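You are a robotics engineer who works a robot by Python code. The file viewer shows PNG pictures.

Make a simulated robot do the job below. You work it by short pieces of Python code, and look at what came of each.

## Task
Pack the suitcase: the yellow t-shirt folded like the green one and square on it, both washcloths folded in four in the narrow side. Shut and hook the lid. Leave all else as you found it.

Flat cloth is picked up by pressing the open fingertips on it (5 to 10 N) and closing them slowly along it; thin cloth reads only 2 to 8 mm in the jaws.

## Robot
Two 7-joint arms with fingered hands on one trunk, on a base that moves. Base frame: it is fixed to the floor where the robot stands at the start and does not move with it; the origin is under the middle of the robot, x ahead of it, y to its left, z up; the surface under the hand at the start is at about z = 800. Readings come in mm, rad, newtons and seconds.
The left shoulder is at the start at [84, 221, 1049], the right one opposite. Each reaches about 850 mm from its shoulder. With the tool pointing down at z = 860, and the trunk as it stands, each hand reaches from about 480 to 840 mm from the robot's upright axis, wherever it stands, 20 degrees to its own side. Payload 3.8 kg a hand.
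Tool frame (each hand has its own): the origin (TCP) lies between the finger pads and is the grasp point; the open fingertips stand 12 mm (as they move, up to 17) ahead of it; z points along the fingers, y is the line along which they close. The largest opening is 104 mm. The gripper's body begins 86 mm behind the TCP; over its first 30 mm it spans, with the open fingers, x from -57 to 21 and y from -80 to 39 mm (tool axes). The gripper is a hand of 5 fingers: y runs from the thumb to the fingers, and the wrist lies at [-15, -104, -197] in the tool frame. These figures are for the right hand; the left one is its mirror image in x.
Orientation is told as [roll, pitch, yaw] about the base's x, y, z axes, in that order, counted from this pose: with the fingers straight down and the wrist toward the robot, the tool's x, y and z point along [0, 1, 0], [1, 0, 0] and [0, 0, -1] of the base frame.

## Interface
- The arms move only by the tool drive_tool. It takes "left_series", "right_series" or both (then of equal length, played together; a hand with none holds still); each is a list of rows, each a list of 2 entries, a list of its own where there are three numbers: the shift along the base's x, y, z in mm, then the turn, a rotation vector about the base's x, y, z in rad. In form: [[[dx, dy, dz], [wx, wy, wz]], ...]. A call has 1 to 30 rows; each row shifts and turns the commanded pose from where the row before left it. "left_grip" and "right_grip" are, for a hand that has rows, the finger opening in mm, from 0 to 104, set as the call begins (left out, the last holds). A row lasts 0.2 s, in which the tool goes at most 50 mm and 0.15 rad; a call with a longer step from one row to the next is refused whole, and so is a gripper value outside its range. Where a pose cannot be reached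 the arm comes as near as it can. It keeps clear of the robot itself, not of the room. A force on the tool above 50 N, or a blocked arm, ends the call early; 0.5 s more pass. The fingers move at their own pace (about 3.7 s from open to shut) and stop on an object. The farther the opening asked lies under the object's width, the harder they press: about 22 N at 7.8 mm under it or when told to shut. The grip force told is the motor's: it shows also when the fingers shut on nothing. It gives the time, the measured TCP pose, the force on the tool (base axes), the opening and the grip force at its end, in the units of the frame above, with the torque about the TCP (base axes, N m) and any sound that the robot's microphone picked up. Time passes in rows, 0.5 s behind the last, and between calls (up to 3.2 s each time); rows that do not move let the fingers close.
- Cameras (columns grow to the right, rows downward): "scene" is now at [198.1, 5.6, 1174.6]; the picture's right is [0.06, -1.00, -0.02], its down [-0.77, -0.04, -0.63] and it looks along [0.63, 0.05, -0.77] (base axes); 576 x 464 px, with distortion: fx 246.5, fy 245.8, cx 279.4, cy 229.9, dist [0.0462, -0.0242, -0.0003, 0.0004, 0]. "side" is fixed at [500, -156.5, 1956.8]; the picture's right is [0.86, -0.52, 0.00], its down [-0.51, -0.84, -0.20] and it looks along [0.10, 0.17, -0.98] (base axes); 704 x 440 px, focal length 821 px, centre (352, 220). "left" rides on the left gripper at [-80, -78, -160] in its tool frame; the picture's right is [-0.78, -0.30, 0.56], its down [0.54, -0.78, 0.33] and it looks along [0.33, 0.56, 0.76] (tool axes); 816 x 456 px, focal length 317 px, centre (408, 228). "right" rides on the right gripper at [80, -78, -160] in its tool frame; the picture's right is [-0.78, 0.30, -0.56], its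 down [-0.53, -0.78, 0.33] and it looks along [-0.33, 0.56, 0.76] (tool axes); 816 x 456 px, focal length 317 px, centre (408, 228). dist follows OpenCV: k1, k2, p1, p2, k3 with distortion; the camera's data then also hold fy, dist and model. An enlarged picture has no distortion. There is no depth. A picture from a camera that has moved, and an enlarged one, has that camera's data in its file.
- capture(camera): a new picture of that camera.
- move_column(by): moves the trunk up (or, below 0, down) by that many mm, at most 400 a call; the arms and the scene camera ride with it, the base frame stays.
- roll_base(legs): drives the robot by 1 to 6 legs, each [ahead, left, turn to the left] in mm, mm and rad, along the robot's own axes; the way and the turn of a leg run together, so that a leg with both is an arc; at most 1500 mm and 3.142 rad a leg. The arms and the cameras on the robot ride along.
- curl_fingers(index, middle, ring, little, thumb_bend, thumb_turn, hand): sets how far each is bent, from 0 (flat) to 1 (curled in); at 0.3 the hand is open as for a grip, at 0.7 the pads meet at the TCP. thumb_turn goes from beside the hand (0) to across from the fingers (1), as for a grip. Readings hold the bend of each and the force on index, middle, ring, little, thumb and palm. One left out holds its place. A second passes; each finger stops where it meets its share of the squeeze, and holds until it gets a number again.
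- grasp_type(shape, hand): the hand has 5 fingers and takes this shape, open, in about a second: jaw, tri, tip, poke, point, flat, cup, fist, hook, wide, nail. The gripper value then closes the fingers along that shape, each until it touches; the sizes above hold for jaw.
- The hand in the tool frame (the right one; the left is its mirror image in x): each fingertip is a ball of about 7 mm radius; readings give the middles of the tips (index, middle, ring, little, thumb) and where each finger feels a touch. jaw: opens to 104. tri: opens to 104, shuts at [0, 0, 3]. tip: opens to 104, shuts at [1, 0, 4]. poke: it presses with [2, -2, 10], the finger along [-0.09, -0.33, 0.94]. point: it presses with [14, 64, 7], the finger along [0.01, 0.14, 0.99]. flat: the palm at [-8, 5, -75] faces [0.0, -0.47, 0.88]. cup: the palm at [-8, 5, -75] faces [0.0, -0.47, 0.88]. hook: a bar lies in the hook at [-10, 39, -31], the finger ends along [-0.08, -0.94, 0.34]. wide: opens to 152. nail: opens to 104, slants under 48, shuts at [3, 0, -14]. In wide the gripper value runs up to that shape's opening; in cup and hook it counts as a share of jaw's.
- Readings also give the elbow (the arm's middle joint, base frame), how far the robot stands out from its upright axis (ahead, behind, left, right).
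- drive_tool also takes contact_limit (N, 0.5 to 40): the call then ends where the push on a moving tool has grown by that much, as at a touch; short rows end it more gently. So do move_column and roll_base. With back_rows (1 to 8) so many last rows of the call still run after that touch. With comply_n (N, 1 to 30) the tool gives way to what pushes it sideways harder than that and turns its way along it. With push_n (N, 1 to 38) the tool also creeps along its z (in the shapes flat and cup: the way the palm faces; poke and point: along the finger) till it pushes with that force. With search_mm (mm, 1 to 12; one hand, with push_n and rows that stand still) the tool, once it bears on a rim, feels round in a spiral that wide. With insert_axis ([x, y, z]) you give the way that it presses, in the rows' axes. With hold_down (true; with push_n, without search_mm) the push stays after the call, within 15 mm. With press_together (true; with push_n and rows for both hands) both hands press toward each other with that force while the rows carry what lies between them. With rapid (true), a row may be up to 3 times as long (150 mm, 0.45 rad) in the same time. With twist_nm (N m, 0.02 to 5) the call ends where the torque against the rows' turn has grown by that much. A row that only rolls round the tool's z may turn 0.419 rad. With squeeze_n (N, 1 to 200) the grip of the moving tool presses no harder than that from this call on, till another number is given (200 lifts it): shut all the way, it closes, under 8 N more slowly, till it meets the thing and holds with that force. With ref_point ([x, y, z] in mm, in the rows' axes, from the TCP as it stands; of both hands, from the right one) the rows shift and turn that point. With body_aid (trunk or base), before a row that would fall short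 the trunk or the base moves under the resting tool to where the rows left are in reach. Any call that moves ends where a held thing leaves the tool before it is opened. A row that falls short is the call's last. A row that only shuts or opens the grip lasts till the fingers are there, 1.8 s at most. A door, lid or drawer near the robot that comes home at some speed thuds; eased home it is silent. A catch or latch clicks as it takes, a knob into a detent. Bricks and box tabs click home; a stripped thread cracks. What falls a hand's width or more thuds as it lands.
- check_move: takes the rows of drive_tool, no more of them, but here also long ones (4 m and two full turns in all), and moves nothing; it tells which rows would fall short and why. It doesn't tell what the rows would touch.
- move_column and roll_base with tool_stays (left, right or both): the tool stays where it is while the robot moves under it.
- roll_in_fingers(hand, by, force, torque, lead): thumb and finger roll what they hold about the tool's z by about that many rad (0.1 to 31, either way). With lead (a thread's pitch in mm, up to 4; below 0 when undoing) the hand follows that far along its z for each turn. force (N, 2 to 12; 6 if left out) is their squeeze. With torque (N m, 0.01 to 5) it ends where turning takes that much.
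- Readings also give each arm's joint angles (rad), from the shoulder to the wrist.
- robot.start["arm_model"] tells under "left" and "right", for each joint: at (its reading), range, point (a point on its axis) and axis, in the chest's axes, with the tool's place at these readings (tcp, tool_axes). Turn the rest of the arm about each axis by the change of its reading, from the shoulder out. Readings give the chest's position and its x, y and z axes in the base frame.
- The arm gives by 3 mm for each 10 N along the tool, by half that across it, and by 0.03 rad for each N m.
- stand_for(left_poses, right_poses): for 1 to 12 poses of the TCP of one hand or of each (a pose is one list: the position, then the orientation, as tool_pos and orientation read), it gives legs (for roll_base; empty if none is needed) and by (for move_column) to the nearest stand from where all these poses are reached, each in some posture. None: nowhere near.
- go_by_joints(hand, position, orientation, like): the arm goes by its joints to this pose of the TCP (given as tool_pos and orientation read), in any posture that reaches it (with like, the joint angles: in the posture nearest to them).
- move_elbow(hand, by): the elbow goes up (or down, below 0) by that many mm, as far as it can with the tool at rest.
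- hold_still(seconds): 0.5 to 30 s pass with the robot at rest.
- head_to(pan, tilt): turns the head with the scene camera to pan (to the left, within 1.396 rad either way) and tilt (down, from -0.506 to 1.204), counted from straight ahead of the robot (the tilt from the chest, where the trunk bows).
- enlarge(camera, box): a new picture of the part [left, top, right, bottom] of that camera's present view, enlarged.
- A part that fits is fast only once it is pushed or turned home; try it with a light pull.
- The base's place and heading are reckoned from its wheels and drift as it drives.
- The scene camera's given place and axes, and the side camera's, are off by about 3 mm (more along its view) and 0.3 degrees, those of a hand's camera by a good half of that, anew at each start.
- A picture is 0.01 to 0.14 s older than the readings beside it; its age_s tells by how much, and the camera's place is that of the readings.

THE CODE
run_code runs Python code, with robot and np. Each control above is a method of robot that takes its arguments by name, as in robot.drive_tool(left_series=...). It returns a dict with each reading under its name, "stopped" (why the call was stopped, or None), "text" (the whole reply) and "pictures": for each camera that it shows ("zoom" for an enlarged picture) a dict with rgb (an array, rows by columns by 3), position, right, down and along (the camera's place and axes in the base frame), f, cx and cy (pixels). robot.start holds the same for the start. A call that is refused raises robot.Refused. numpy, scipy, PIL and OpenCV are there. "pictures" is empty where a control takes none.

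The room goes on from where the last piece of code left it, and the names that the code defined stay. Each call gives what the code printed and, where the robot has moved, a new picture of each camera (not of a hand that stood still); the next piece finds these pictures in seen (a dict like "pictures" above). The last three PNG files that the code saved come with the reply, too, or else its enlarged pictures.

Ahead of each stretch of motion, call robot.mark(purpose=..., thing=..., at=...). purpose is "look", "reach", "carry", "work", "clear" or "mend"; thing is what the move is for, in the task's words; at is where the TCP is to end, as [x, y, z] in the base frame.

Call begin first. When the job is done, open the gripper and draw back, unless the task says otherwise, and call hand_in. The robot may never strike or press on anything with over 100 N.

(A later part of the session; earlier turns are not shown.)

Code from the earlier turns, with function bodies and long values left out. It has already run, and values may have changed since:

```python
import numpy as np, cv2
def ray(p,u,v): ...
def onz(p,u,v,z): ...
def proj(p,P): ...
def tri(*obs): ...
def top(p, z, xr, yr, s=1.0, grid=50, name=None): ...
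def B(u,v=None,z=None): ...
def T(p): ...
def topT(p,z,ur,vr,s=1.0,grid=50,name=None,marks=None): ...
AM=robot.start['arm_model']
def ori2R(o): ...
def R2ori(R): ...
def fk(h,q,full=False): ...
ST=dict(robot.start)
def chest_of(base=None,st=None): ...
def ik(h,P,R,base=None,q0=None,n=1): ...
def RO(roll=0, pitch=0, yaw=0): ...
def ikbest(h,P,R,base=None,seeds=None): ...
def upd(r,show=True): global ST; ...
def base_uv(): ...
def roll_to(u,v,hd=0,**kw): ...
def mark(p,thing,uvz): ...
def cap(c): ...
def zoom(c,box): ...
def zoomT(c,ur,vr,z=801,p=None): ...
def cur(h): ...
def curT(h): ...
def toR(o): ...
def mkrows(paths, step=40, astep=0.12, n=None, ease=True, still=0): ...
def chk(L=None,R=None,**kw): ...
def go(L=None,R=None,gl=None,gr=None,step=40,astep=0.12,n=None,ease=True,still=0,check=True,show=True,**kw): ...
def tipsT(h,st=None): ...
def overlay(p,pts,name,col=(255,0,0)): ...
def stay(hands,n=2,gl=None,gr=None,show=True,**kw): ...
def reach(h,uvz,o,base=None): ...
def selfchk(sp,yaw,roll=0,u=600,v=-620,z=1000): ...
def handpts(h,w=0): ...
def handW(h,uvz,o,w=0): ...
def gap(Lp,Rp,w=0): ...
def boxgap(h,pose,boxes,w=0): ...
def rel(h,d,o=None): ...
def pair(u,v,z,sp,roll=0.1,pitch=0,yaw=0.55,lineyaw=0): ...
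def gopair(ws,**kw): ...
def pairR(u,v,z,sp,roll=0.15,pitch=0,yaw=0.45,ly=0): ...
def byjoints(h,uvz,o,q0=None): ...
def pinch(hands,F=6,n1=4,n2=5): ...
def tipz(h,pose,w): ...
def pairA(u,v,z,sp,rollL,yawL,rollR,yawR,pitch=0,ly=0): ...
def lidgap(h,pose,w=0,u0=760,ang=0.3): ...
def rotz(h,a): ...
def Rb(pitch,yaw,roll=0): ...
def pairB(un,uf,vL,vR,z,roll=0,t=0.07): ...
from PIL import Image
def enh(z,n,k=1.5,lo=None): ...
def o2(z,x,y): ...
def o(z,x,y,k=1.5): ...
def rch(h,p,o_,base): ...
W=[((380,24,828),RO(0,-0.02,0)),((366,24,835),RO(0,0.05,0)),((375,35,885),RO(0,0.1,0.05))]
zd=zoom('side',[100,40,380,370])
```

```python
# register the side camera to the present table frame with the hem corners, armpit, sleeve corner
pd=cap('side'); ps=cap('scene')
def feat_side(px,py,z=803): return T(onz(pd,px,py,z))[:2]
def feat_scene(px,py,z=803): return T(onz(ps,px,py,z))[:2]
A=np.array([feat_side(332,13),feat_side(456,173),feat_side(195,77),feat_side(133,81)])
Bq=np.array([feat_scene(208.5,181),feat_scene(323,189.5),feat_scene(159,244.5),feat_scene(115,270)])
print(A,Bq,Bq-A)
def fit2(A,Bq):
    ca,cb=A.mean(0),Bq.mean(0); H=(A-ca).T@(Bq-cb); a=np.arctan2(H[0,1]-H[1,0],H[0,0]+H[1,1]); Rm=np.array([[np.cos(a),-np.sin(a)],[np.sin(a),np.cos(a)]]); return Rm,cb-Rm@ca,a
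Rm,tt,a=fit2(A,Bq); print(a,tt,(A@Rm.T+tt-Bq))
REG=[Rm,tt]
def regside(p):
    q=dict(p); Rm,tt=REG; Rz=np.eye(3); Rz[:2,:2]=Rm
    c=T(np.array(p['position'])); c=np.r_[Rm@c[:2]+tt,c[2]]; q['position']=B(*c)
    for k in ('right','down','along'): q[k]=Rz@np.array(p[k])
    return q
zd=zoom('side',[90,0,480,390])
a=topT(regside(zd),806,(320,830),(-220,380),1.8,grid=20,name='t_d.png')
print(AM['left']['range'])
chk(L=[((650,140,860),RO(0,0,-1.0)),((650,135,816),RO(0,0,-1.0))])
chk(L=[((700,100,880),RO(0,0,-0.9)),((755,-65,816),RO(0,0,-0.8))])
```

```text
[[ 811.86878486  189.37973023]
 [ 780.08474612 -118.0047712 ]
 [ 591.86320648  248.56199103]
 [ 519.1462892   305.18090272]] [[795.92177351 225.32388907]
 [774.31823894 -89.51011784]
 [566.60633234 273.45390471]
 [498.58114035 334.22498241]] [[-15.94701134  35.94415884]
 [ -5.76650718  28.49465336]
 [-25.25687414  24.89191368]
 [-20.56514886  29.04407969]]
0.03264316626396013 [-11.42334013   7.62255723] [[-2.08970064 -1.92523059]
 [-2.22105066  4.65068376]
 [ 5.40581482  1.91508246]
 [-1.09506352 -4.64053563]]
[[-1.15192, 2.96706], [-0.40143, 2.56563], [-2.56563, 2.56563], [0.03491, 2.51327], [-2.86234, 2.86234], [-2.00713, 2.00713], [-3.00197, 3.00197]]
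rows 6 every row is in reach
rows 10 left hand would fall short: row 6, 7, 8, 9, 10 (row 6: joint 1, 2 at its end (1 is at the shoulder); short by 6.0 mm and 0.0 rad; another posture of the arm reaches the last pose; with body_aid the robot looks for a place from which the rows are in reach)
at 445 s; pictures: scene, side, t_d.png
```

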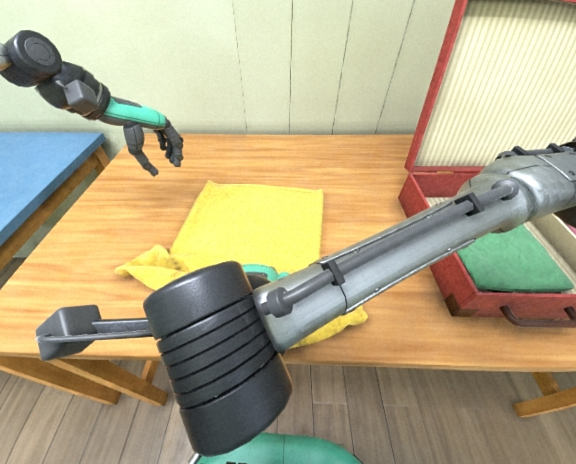

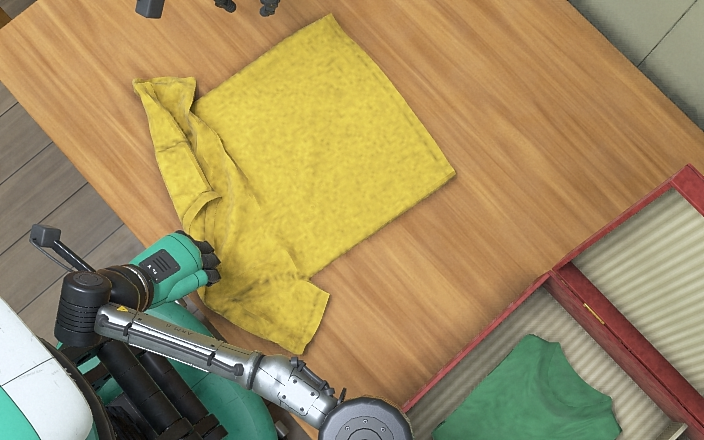

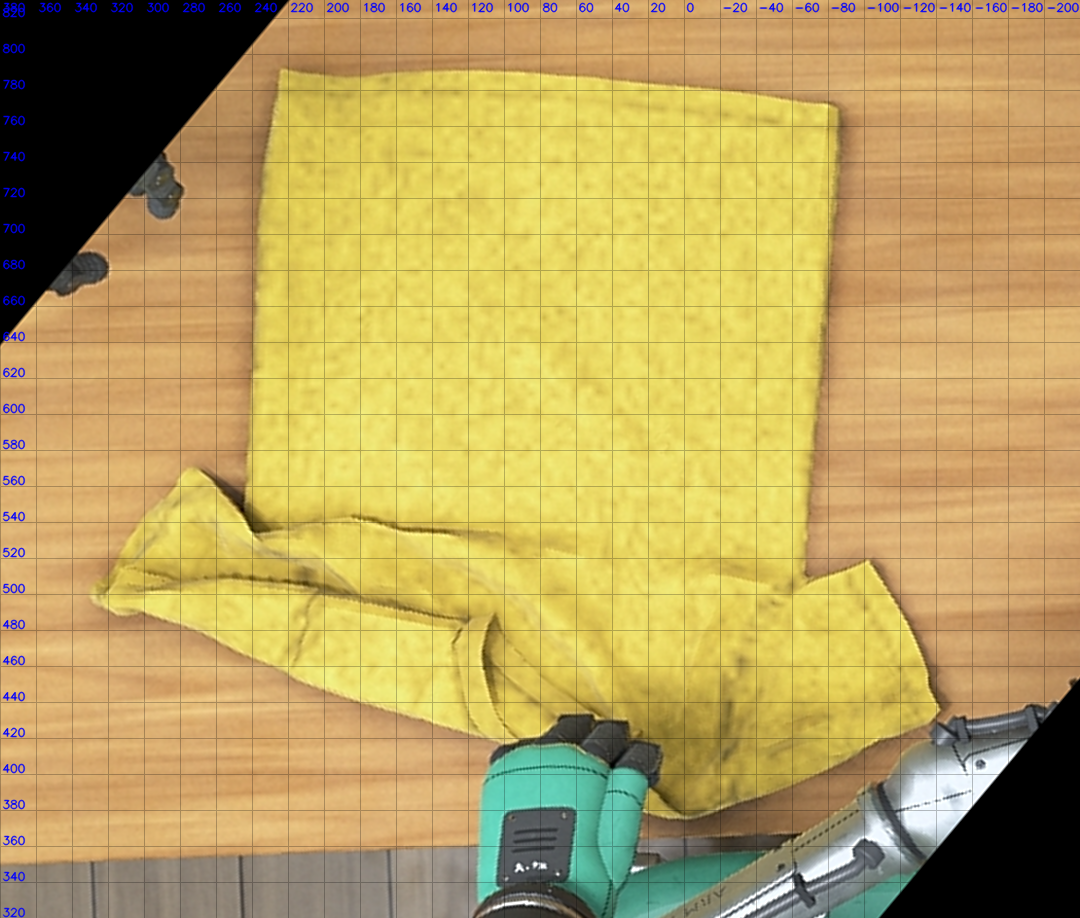

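```python
oL=RO(0,0,-0.9)
oR=RO(0,0.35,0)
print(gap(((650,135,816),oL),((450,146,822),oR),25))
mark('reach','yellow t-shirt',(650,135,816))
byjoints('left',(650,135,900),oL)
print(ST['left_joint angles'],T(ST['left_elbow']))
chk(R=[((440,130,870),RO(0,0.3,0)),((450,146,825),oR),((335,152,820),RO(0,0.4,0))])
```

```text
29.2
like [ 1.24  0.8  -0.82  1.68  1.36 -1.3  -0.22] 0.0 0.0
t=448.2 stop=None
  l uvz=[649.8 135.2 900.5] ori=[ 0.   0.  -0.9] F=[ 0.  -0.3 -0.2] w=29.3 ff=0.0
  r uvz=[375.   34.4 884.5] ori=[-0.    0.09  0.05] F=[-0.1  0.5  0.1] w=25.8 ff=0.1
[1.23, 0.794, -0.803, 1.682, 1.351, -1.314, -0.225]
[1.23, 0.794, -0.803, 1.682, 1.351, -1.314, -0.225] [336.52522221 395.12435361 989.9       ]
rows 9 every row is in reach
at 448 s; pictures: scene, left, side
```

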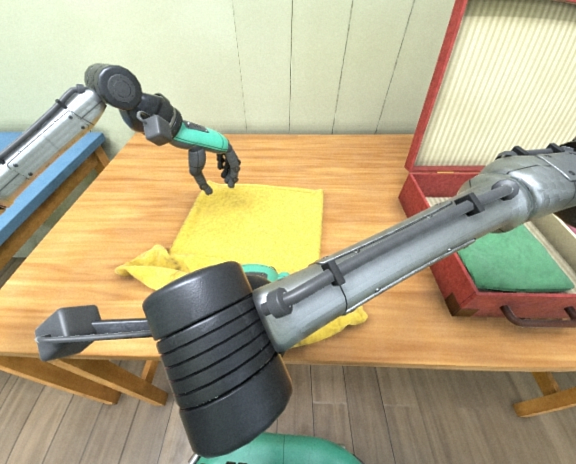

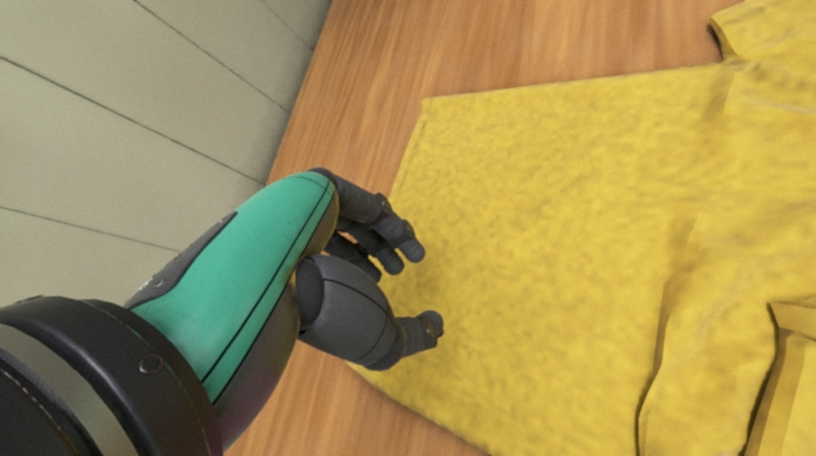

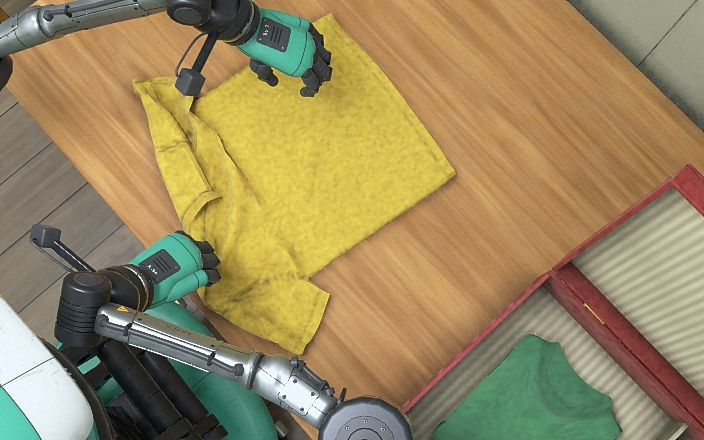

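```python
mark('work','yellow t-shirt',(345,152,822))
r=go(L=[((672,131,850),oL),((680,130,819),oL)],R=[((425,120,875),RO(0,0.25,0)),((451,144,842),oR)],step=25)
r=stay(['left'],3,push_n=8,hold_down=True)
print(tipsT('right'))
zr=zoom('right',[280,170,480,370]); Image.fromarray(zr['rgb']).save('z_r.png')
```

```text
t=450.3 stop=None
  l uvz=[679.7 130.6 818.7] ori=[-0.  -0.  -0.9] F=[ 0.1 -0.2 -0.3] w=29.3 ff=0.0
  r uvz=[451.3 144.1 841.4] ori=[-0.    0.35  0.  ] F=[-0.3  0.3 -0.2] w=25.8 ff=0.1
  | left joints allow a turn about the tool's z of: [1.222, -2.618]
  | right joints allow a turn about the tool's z of: [1.047, -2.793]
t=451.4 stop=None
  l uvz=[680.3 130.4 811.1] ori=[-0.   -0.01 -0.9 ] F=[ 0.1 -0.2  5.2] w=33.5 ff=0.1
  r uvz=[451.  144.  841.6] ori=[-0.    0.35  0.  ] F=[-0.5  0.3 -0.1] w=25.8 ff=0.1
  | left joints allow a turn about the tool's z of: [1.222, -2.618]
[[466.9 149.8 831.5]
 [466.7 133.  831.7]
 [470.2 117.3 834.2]
 [474.  102.2 845.9]
 [430.3 143.8 846. ]]
at 451 s; pictures: scene, right, left, side, z_r.png
```

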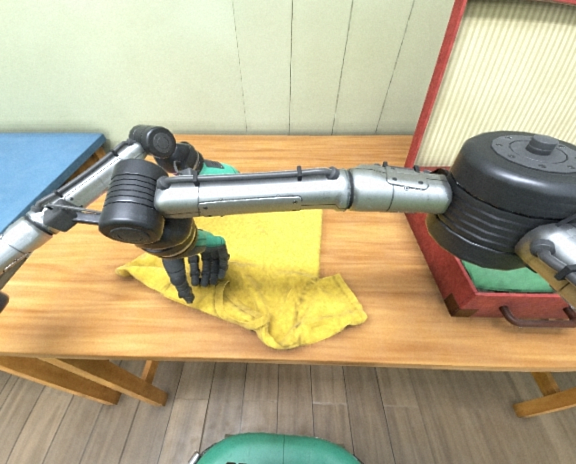

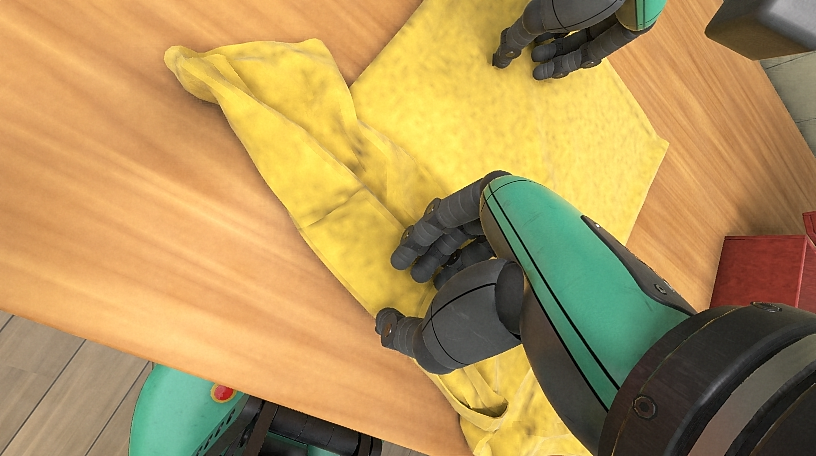

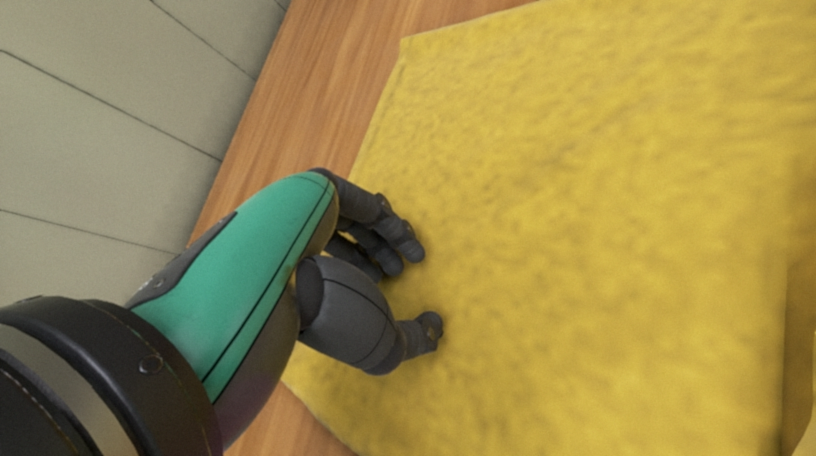

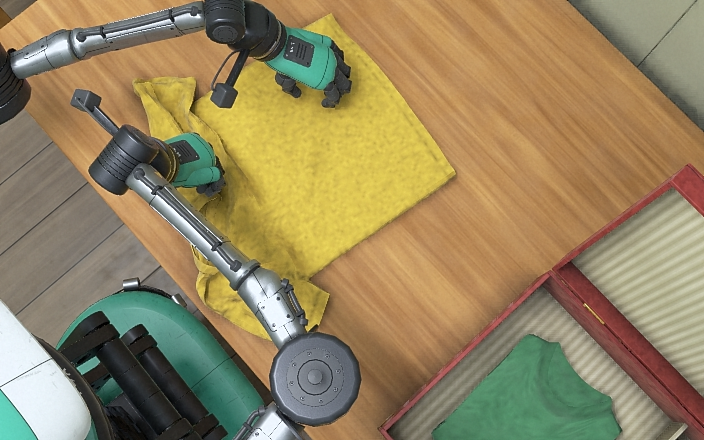

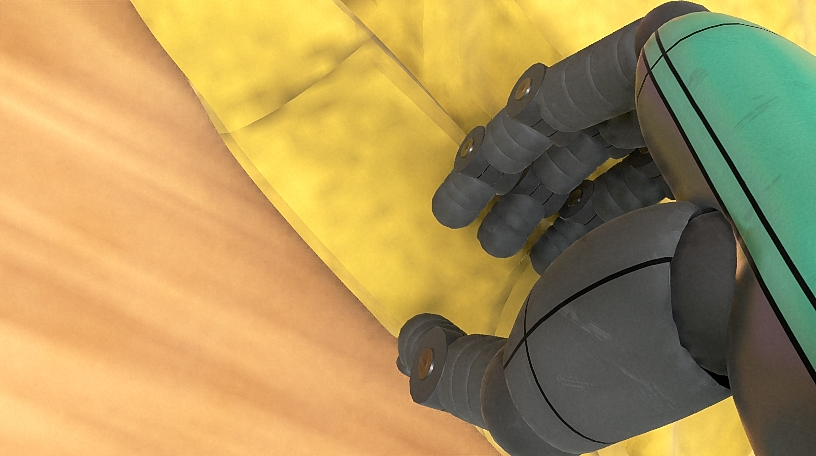

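```python
r=go(R=[((460,144,832),oR)],step=10)
r=go(R=[((460,144,816),oR)],step=2.5,ease=False,contact_limit=1.5)
print(tipsT('right'))
r=go(R=[rel('right',(-60,4,0))],n=10,ease=False,push_n=2.5)
print(tipsT('right'))
```

```text
t=452.3 stop=None
  l uvz=[680.9 129.9 810.4] ori=[-0.   -0.01 -0.9 ] F=[ 0.5 -0.7  5.9] w=31.4 ff=3.4
  r uvz=[460.  143.7 832.6] ori=[-0.    0.35  0.  ] F=[-0.5 -0.   0.1] w=25.8 ff=0.2
  | right joints allow a turn about the tool's z of: [0.873, -2.793]
t=454.1 stop=stopped in row 6 (right hand): the force on the tool changed by as much as was asked; the commanded pose now lies on the row's line, as far along as the tool got
  l uvz=[681.  129.3 810.9] ori=[-0.   -0.01 -0.9 ] F=[ 1.6 -1.1  8.4] w=27.2 ff=0.2
  r uvz=[459.1 143.5 822.3] ori=[0.   0.35 0.  ] F=[0.1 0.4 1.8] w=24.6 ff=0.1
  | right joints allow a turn about the tool's z of: [0.873, -2.793]
  | stopped in row 6 (right hand): the force on the tool changed by as much as was asked; the commanded pose now lies on the row's line, as far along as the tool got
[[474.8 149.8 811.8]
 [474.7 132.5 812.4]
 [478.3 116.8 814.8]
 [482.  101.7 826.5]
 [438.3 143.3 826.7]]
t=456.4 stop=None
  l uvz=[680.9 129.5 810.9] ori=[-0.   -0.01 -0.9 ] F=[ 1.6 -0.9  7.9] w=27.2 ff=0.5
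  r uvz=[399.8 148.  823.4] ori=[0.   0.35 0.  ] F=[-0.   0.3  0.1] w=26.0 ff=0.1
  | right joints allow a turn about the tool's z of: [1.047, -3.316]
[[416.3 153.8 813.5]
 [415.5 137.  813.5]
 [419.  121.3 816. ]
 [422.7 106.2 827.7]
 [379.  147.8 827.8]]
at 456 s; pictures: scene, right, left, side
```

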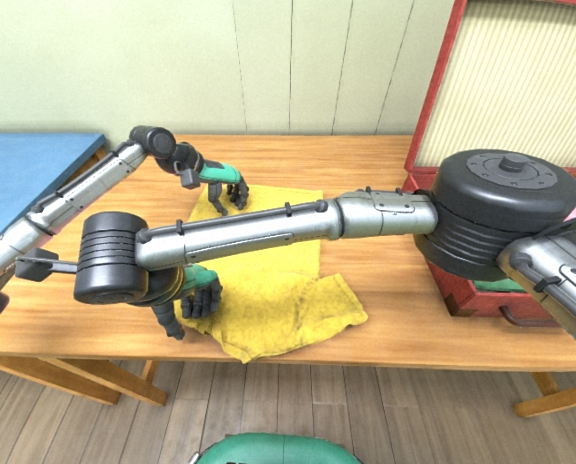

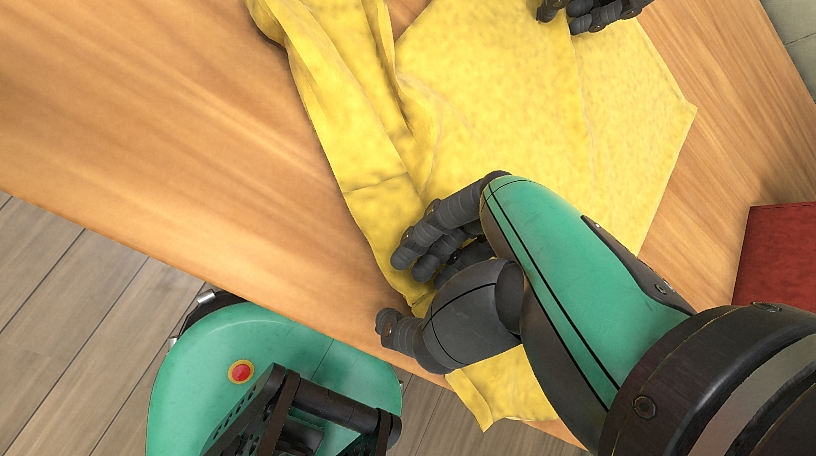

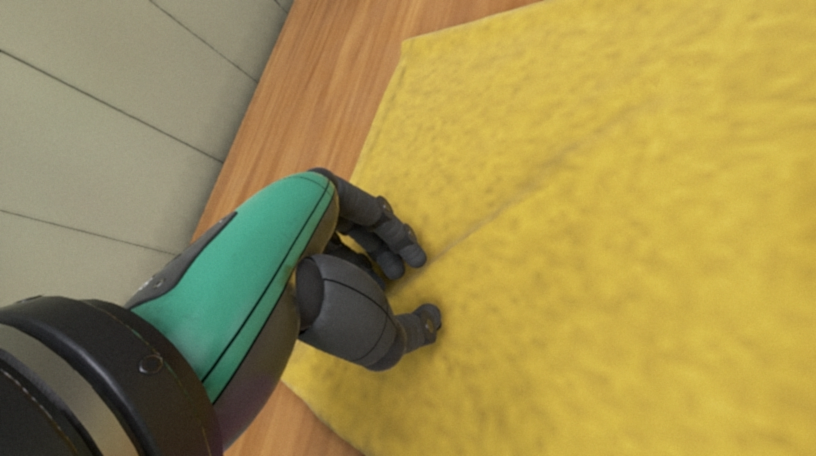

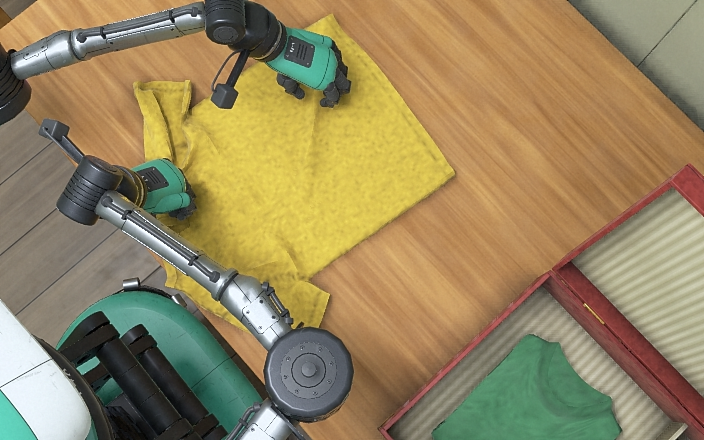

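```python
r=go(R=[rel('right',(-62,4,0))],n=11,ease=False,push_n=2.5)
print(tipsT('right'))
zr=zoom('right',[250,120,520,420]); Image.fromarray(zr['rgb']).save('z_r.png')
```

```text
t=459.2 stop=None
  l uvz=[680.9 129.5 810.9] ori=[-0.   -0.01 -0.9 ] F=[ 1.5 -1.2  8.3] w=27.2 ff=0.4
  r uvz=[335.7 151.8 818.6] ori=[-0.    0.35  0.  ] F=[-0.3  0.2 -0.1] w=26.0 ff=0.1
  | right joints allow a turn about the tool's z of: [0.873, -3.665]
[[352.2 157.6 808.6]
 [351.4 140.8 808.8]
 [354.9 125.1 811.2]
 [358.7 110.1 823. ]
 [314.9 151.6 823. ]]
at 459 s; pictures: scene, right, side, z_r.png
```

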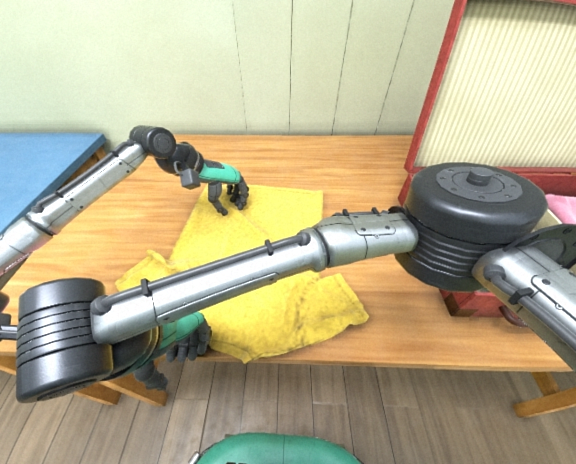

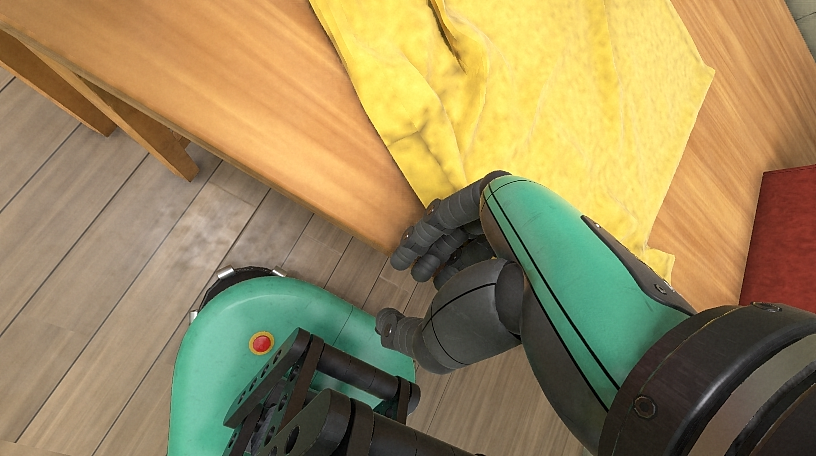

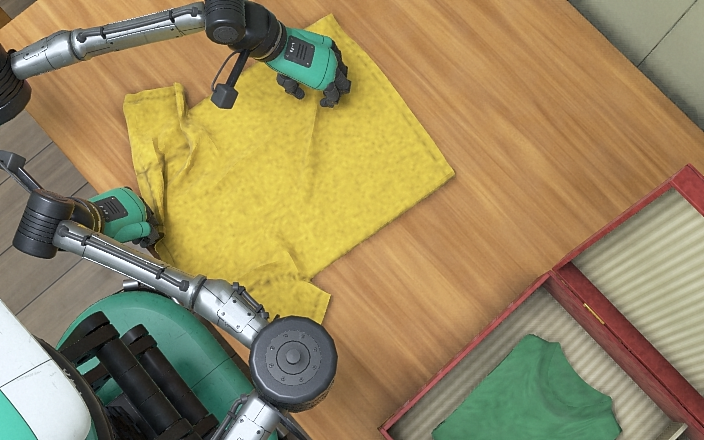

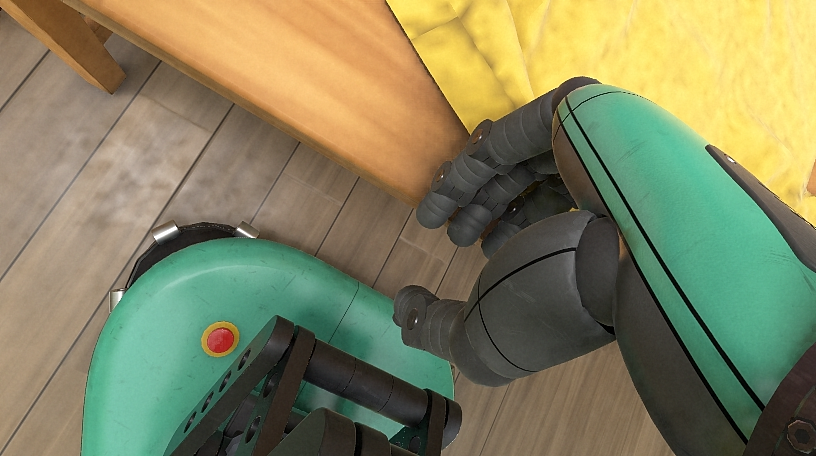

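```python
mark('reach','yellow t-shirt',(460,-125,816))
W=[((340,145,860),RO(0,0.35,0.05)),((400,20,900),RO(0,0.15,0.6)),((460,-150,895),RO(0,0,1.2))]
r=go(R=W,gr=32,step=40)
print(ST['right_joint angles'],T(ST['right_elbow']))
zd=zoom('side',[90,0,480,390])
a=topT(regside(zd),804,(320,830),(-220,380),1.8,grid=20,name='t_d.png')
zs2=zoom('scene',[80,170,400,390])
a=topT(zs2,804,(320,830),(-220,380),1.8,grid=20,name='t_s.png')
```

```text
t=462.3 stop=None
  l uvz=[680.9 129.5 810.9] ori=[-0.   -0.01 -0.9 ] F=[ 0.9 -1.   8.5] w=27.2 ff=0.8
  r uvz=[ 460.3 -150.2  895. ] ori=[ 0.   -0.    1.19] F=[-0.5  0.5  0.4] w=32.2 ff=0.1
  | right joints allow a turn about the tool's z of: [0.524, -3.142]
[1.634, 1.328, -1.408, 2.346, 1.693, -0.972, -0.215] [ 239.13361148 -516.5633803  1079.        ]
at 462 s; pictures: scene, right, side, t_d.png, t_s.png
```

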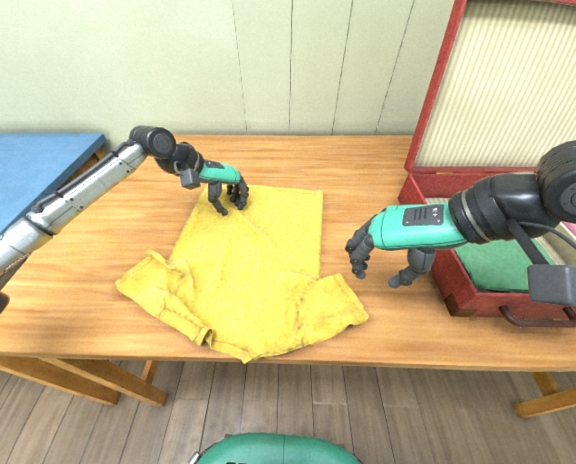

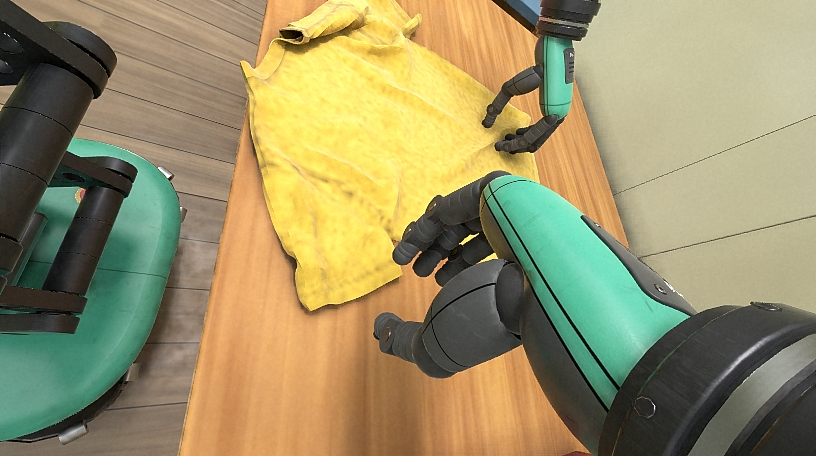

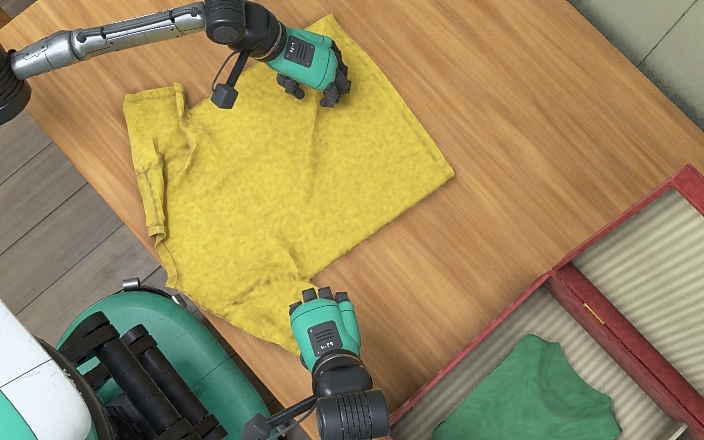

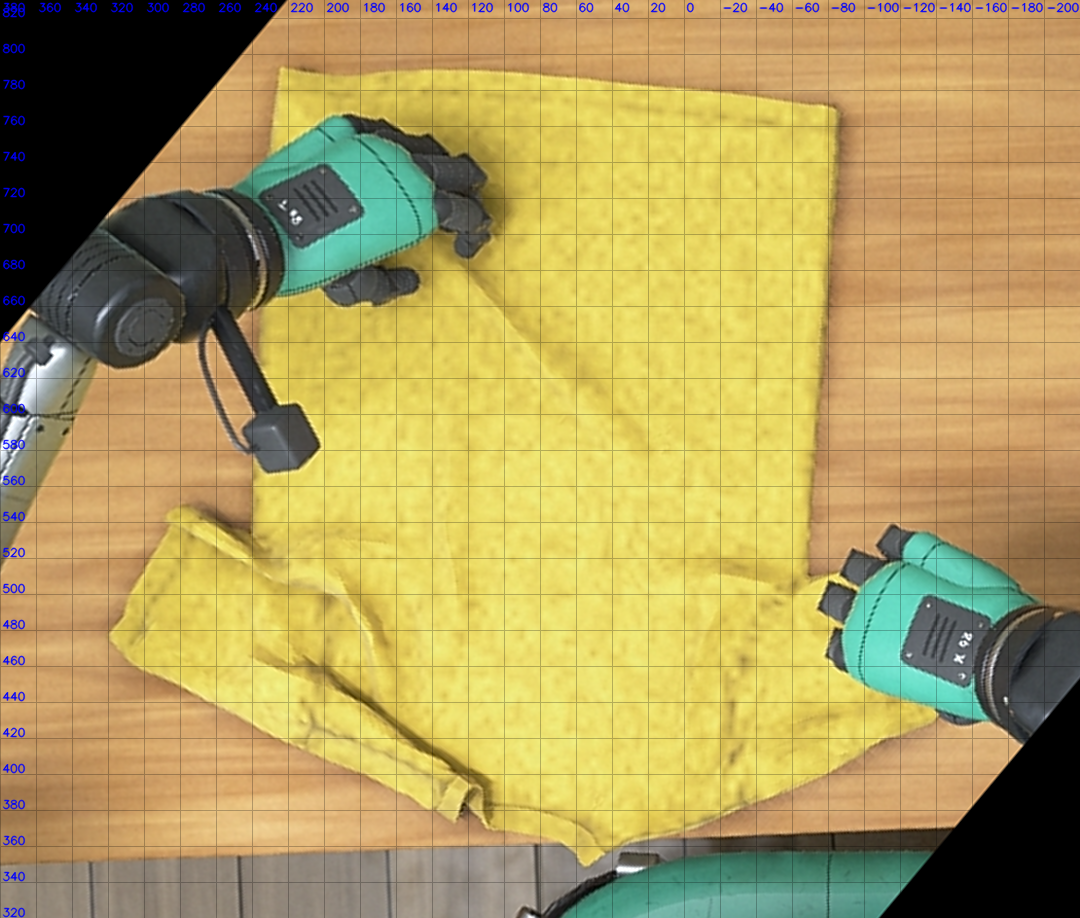

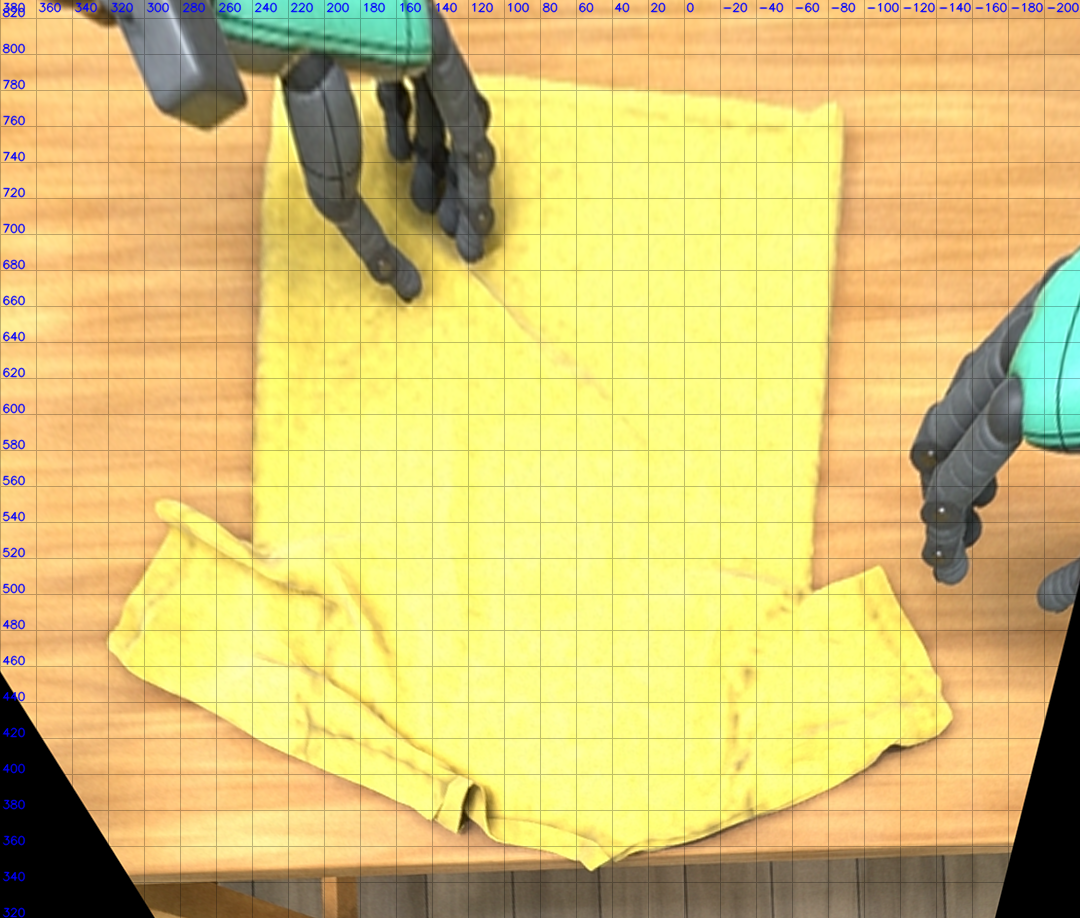

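```python
zs=zoom('scene',[105,240,265,370]); zr=zoom('right',[230,0,430,110]); zd=zoom('side',[100,70,220,300])
for z,n in ((zs,'z_s'),(zd,'z_d'),(zr,'z_r')):
    enh(z,n,1.8)
```

```text
at 462 s; pictures: z_s.png, z_d.png, z_r.png
```

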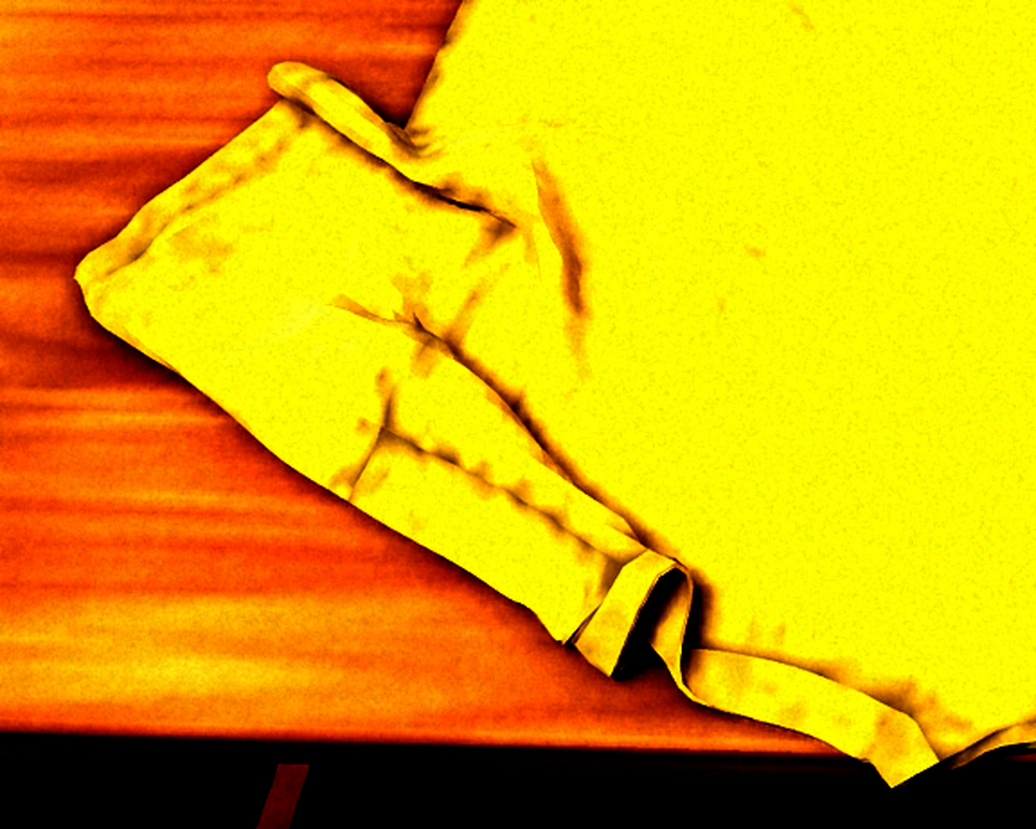

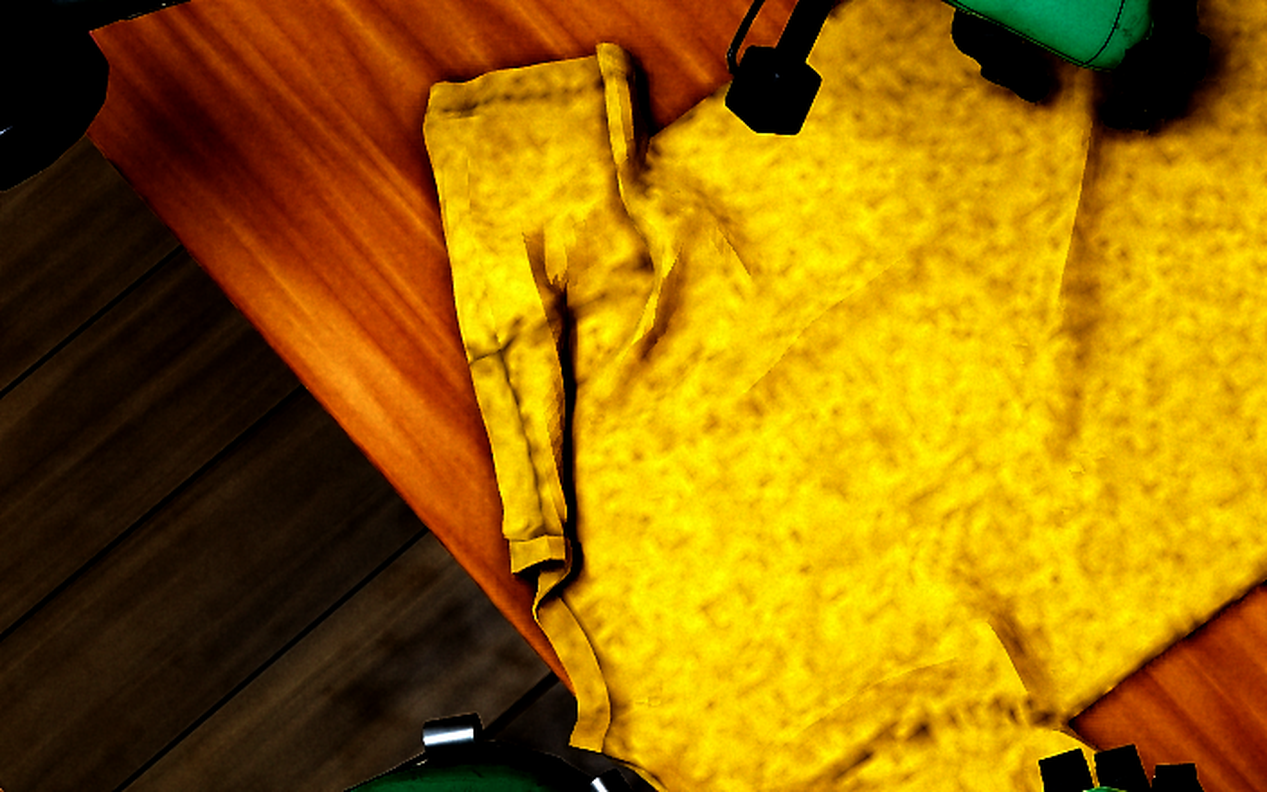

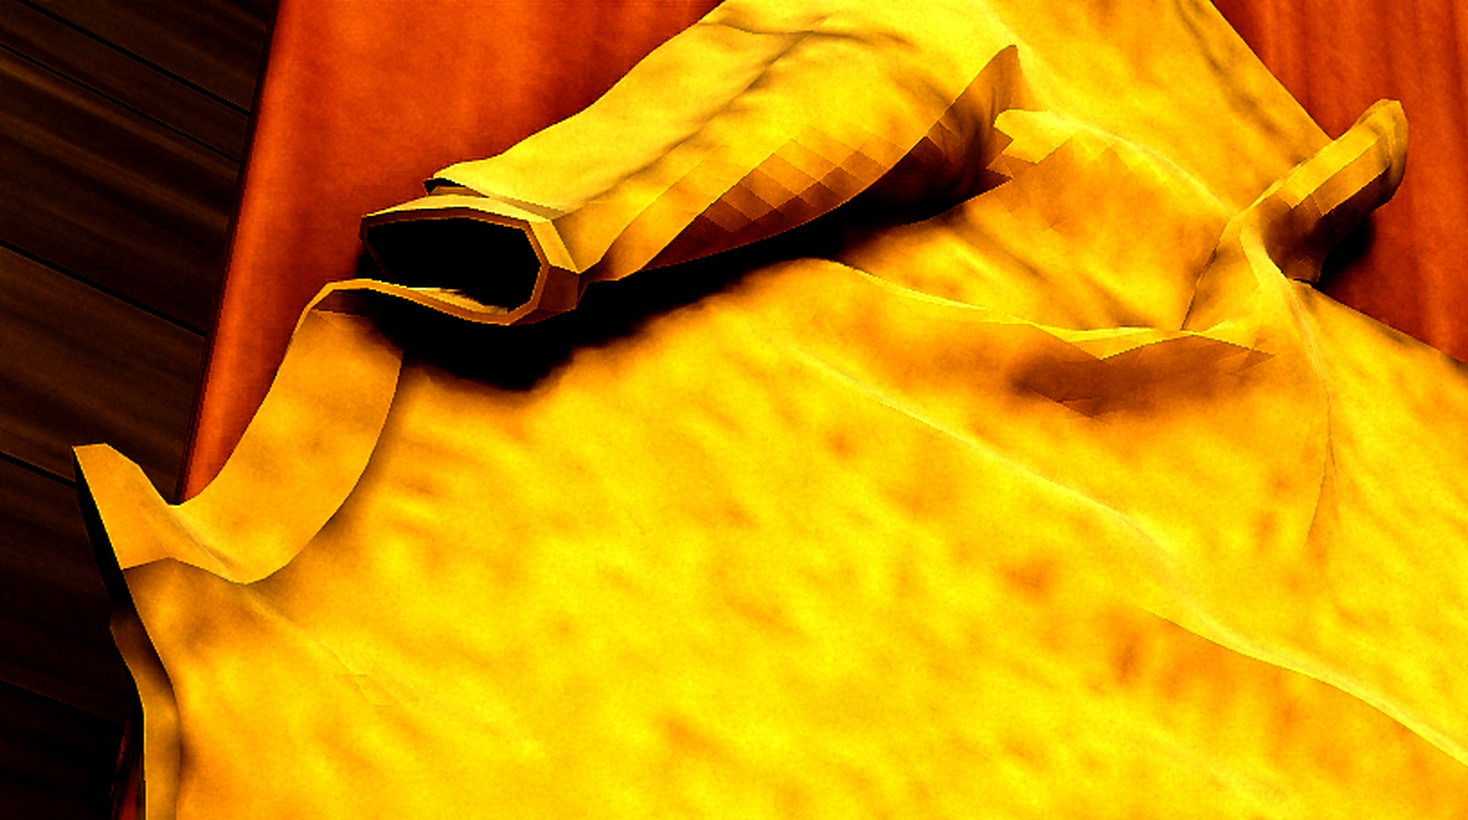

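```python
yw=-0.5; oR=RO(0,0.35,yw); dy=np.array([np.cos(yw),np.sin(yw),0]); dx=np.array([-np.sin(yw),np.cos(yw),0])
f0=np.array([434,153,0.])  # index tip
tc=f0-dy*16-dx*6
print(tc, tc-dy*88)
W=[((430,20,890),RO(0,0.2,0.3)),((tc[0],tc[1],850),oR),((tc[0],tc[1],821.5),oR)]
chk(R=W+[((tc[0]-dy[0]*88,tc[1]-dy[1]*88,820.5),oR)])
print(gap((curT('left'),oL),((tc[0],tc[1],821),oR),25))
mark('mend','yellow t-shirt',(tc[0]-dy[0]*88,tc[1]-dy[1]*88,821))
r=go(R=W,gr=25,step=35)
print(tipsT('right'))
```

```text
[417.08212578 155.40531325   0.        ] [339.85486033 197.59476064   0.        ]
rows 19 every row is in reach
84.3
t=466.1 stop=None
  l uvz=[680.7 129.9 810.9] ori=[-0.   -0.01 -0.9 ] F=[ 1.6 -1.2  7. ] w=27.0 ff=0.3
  r uvz=[416.7 155.3 822.3] ori=[-0.    0.36 -0.5 ] F=[-0.5  0.4  0.3] w=25.2 ff=0.0
  | right joints allow a turn about the tool's z of: [1.047, -4.014]
[[433.8 152.6 811.9]
 [425.8 138.  812. ]
 [420.9 122.1 815.5]
 [418.6 106.6 826.3]
 [398.8 164.7 826.8]]
at 466 s; pictures: scene, right, side
```

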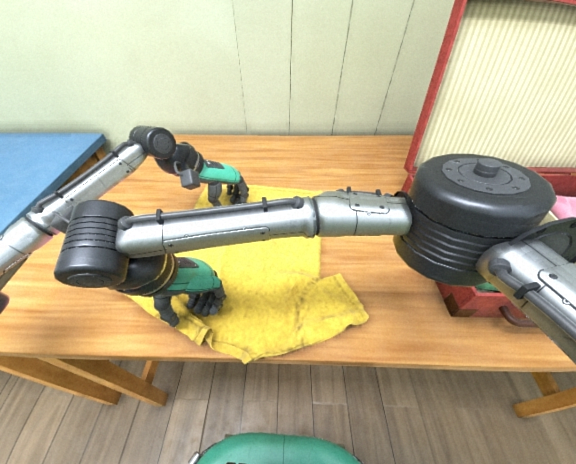

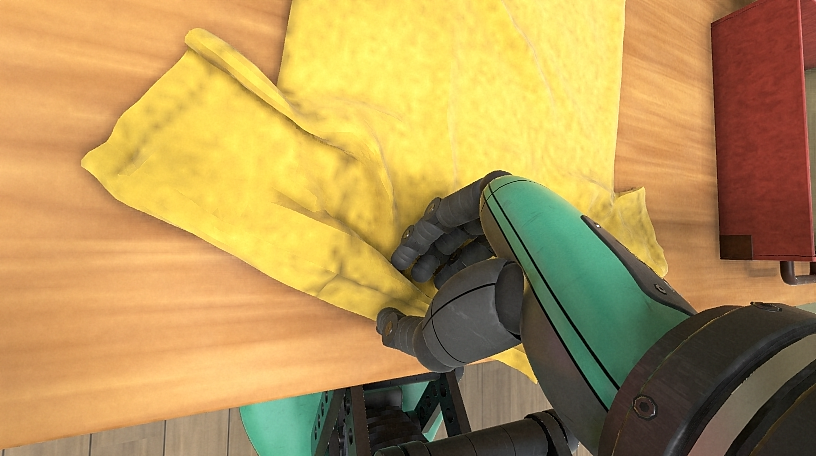

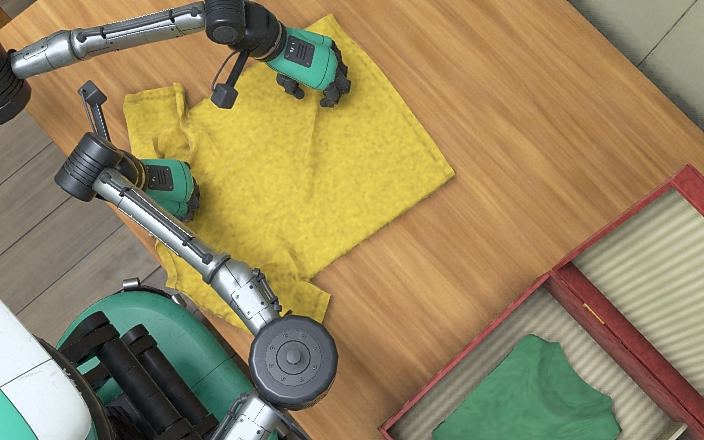

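```python
e=tc-dy*88
r=go(R=[((tc[0]-dy[0]*20,tc[1]-dy[1]*20,820),oR),((e[0],e[1],819),oR)],n=12,ease=False)
zr=zoom('right',[250,100,520,400]); Image.fromarray(zr['rgb']).save('z_r.png')
```

```text
t=469.6 stop=None
  l uvz=[679.8 129.7 811. ] ori=[-0.   -0.01 -0.9 ] F=[-1.2 -0.2  8.7] w=27.2 ff=0.1
  r uvz=[341.3 197.8 818.8] ori=[ 0.    0.35 -0.5 ] F=[-0.6  0.4  0.4] w=24.5 ff=0.1
  | right joints allow a turn about the tool's z of: [0.175, -1.92]
at 470 s; pictures: scene, right, side, z_r.png
```

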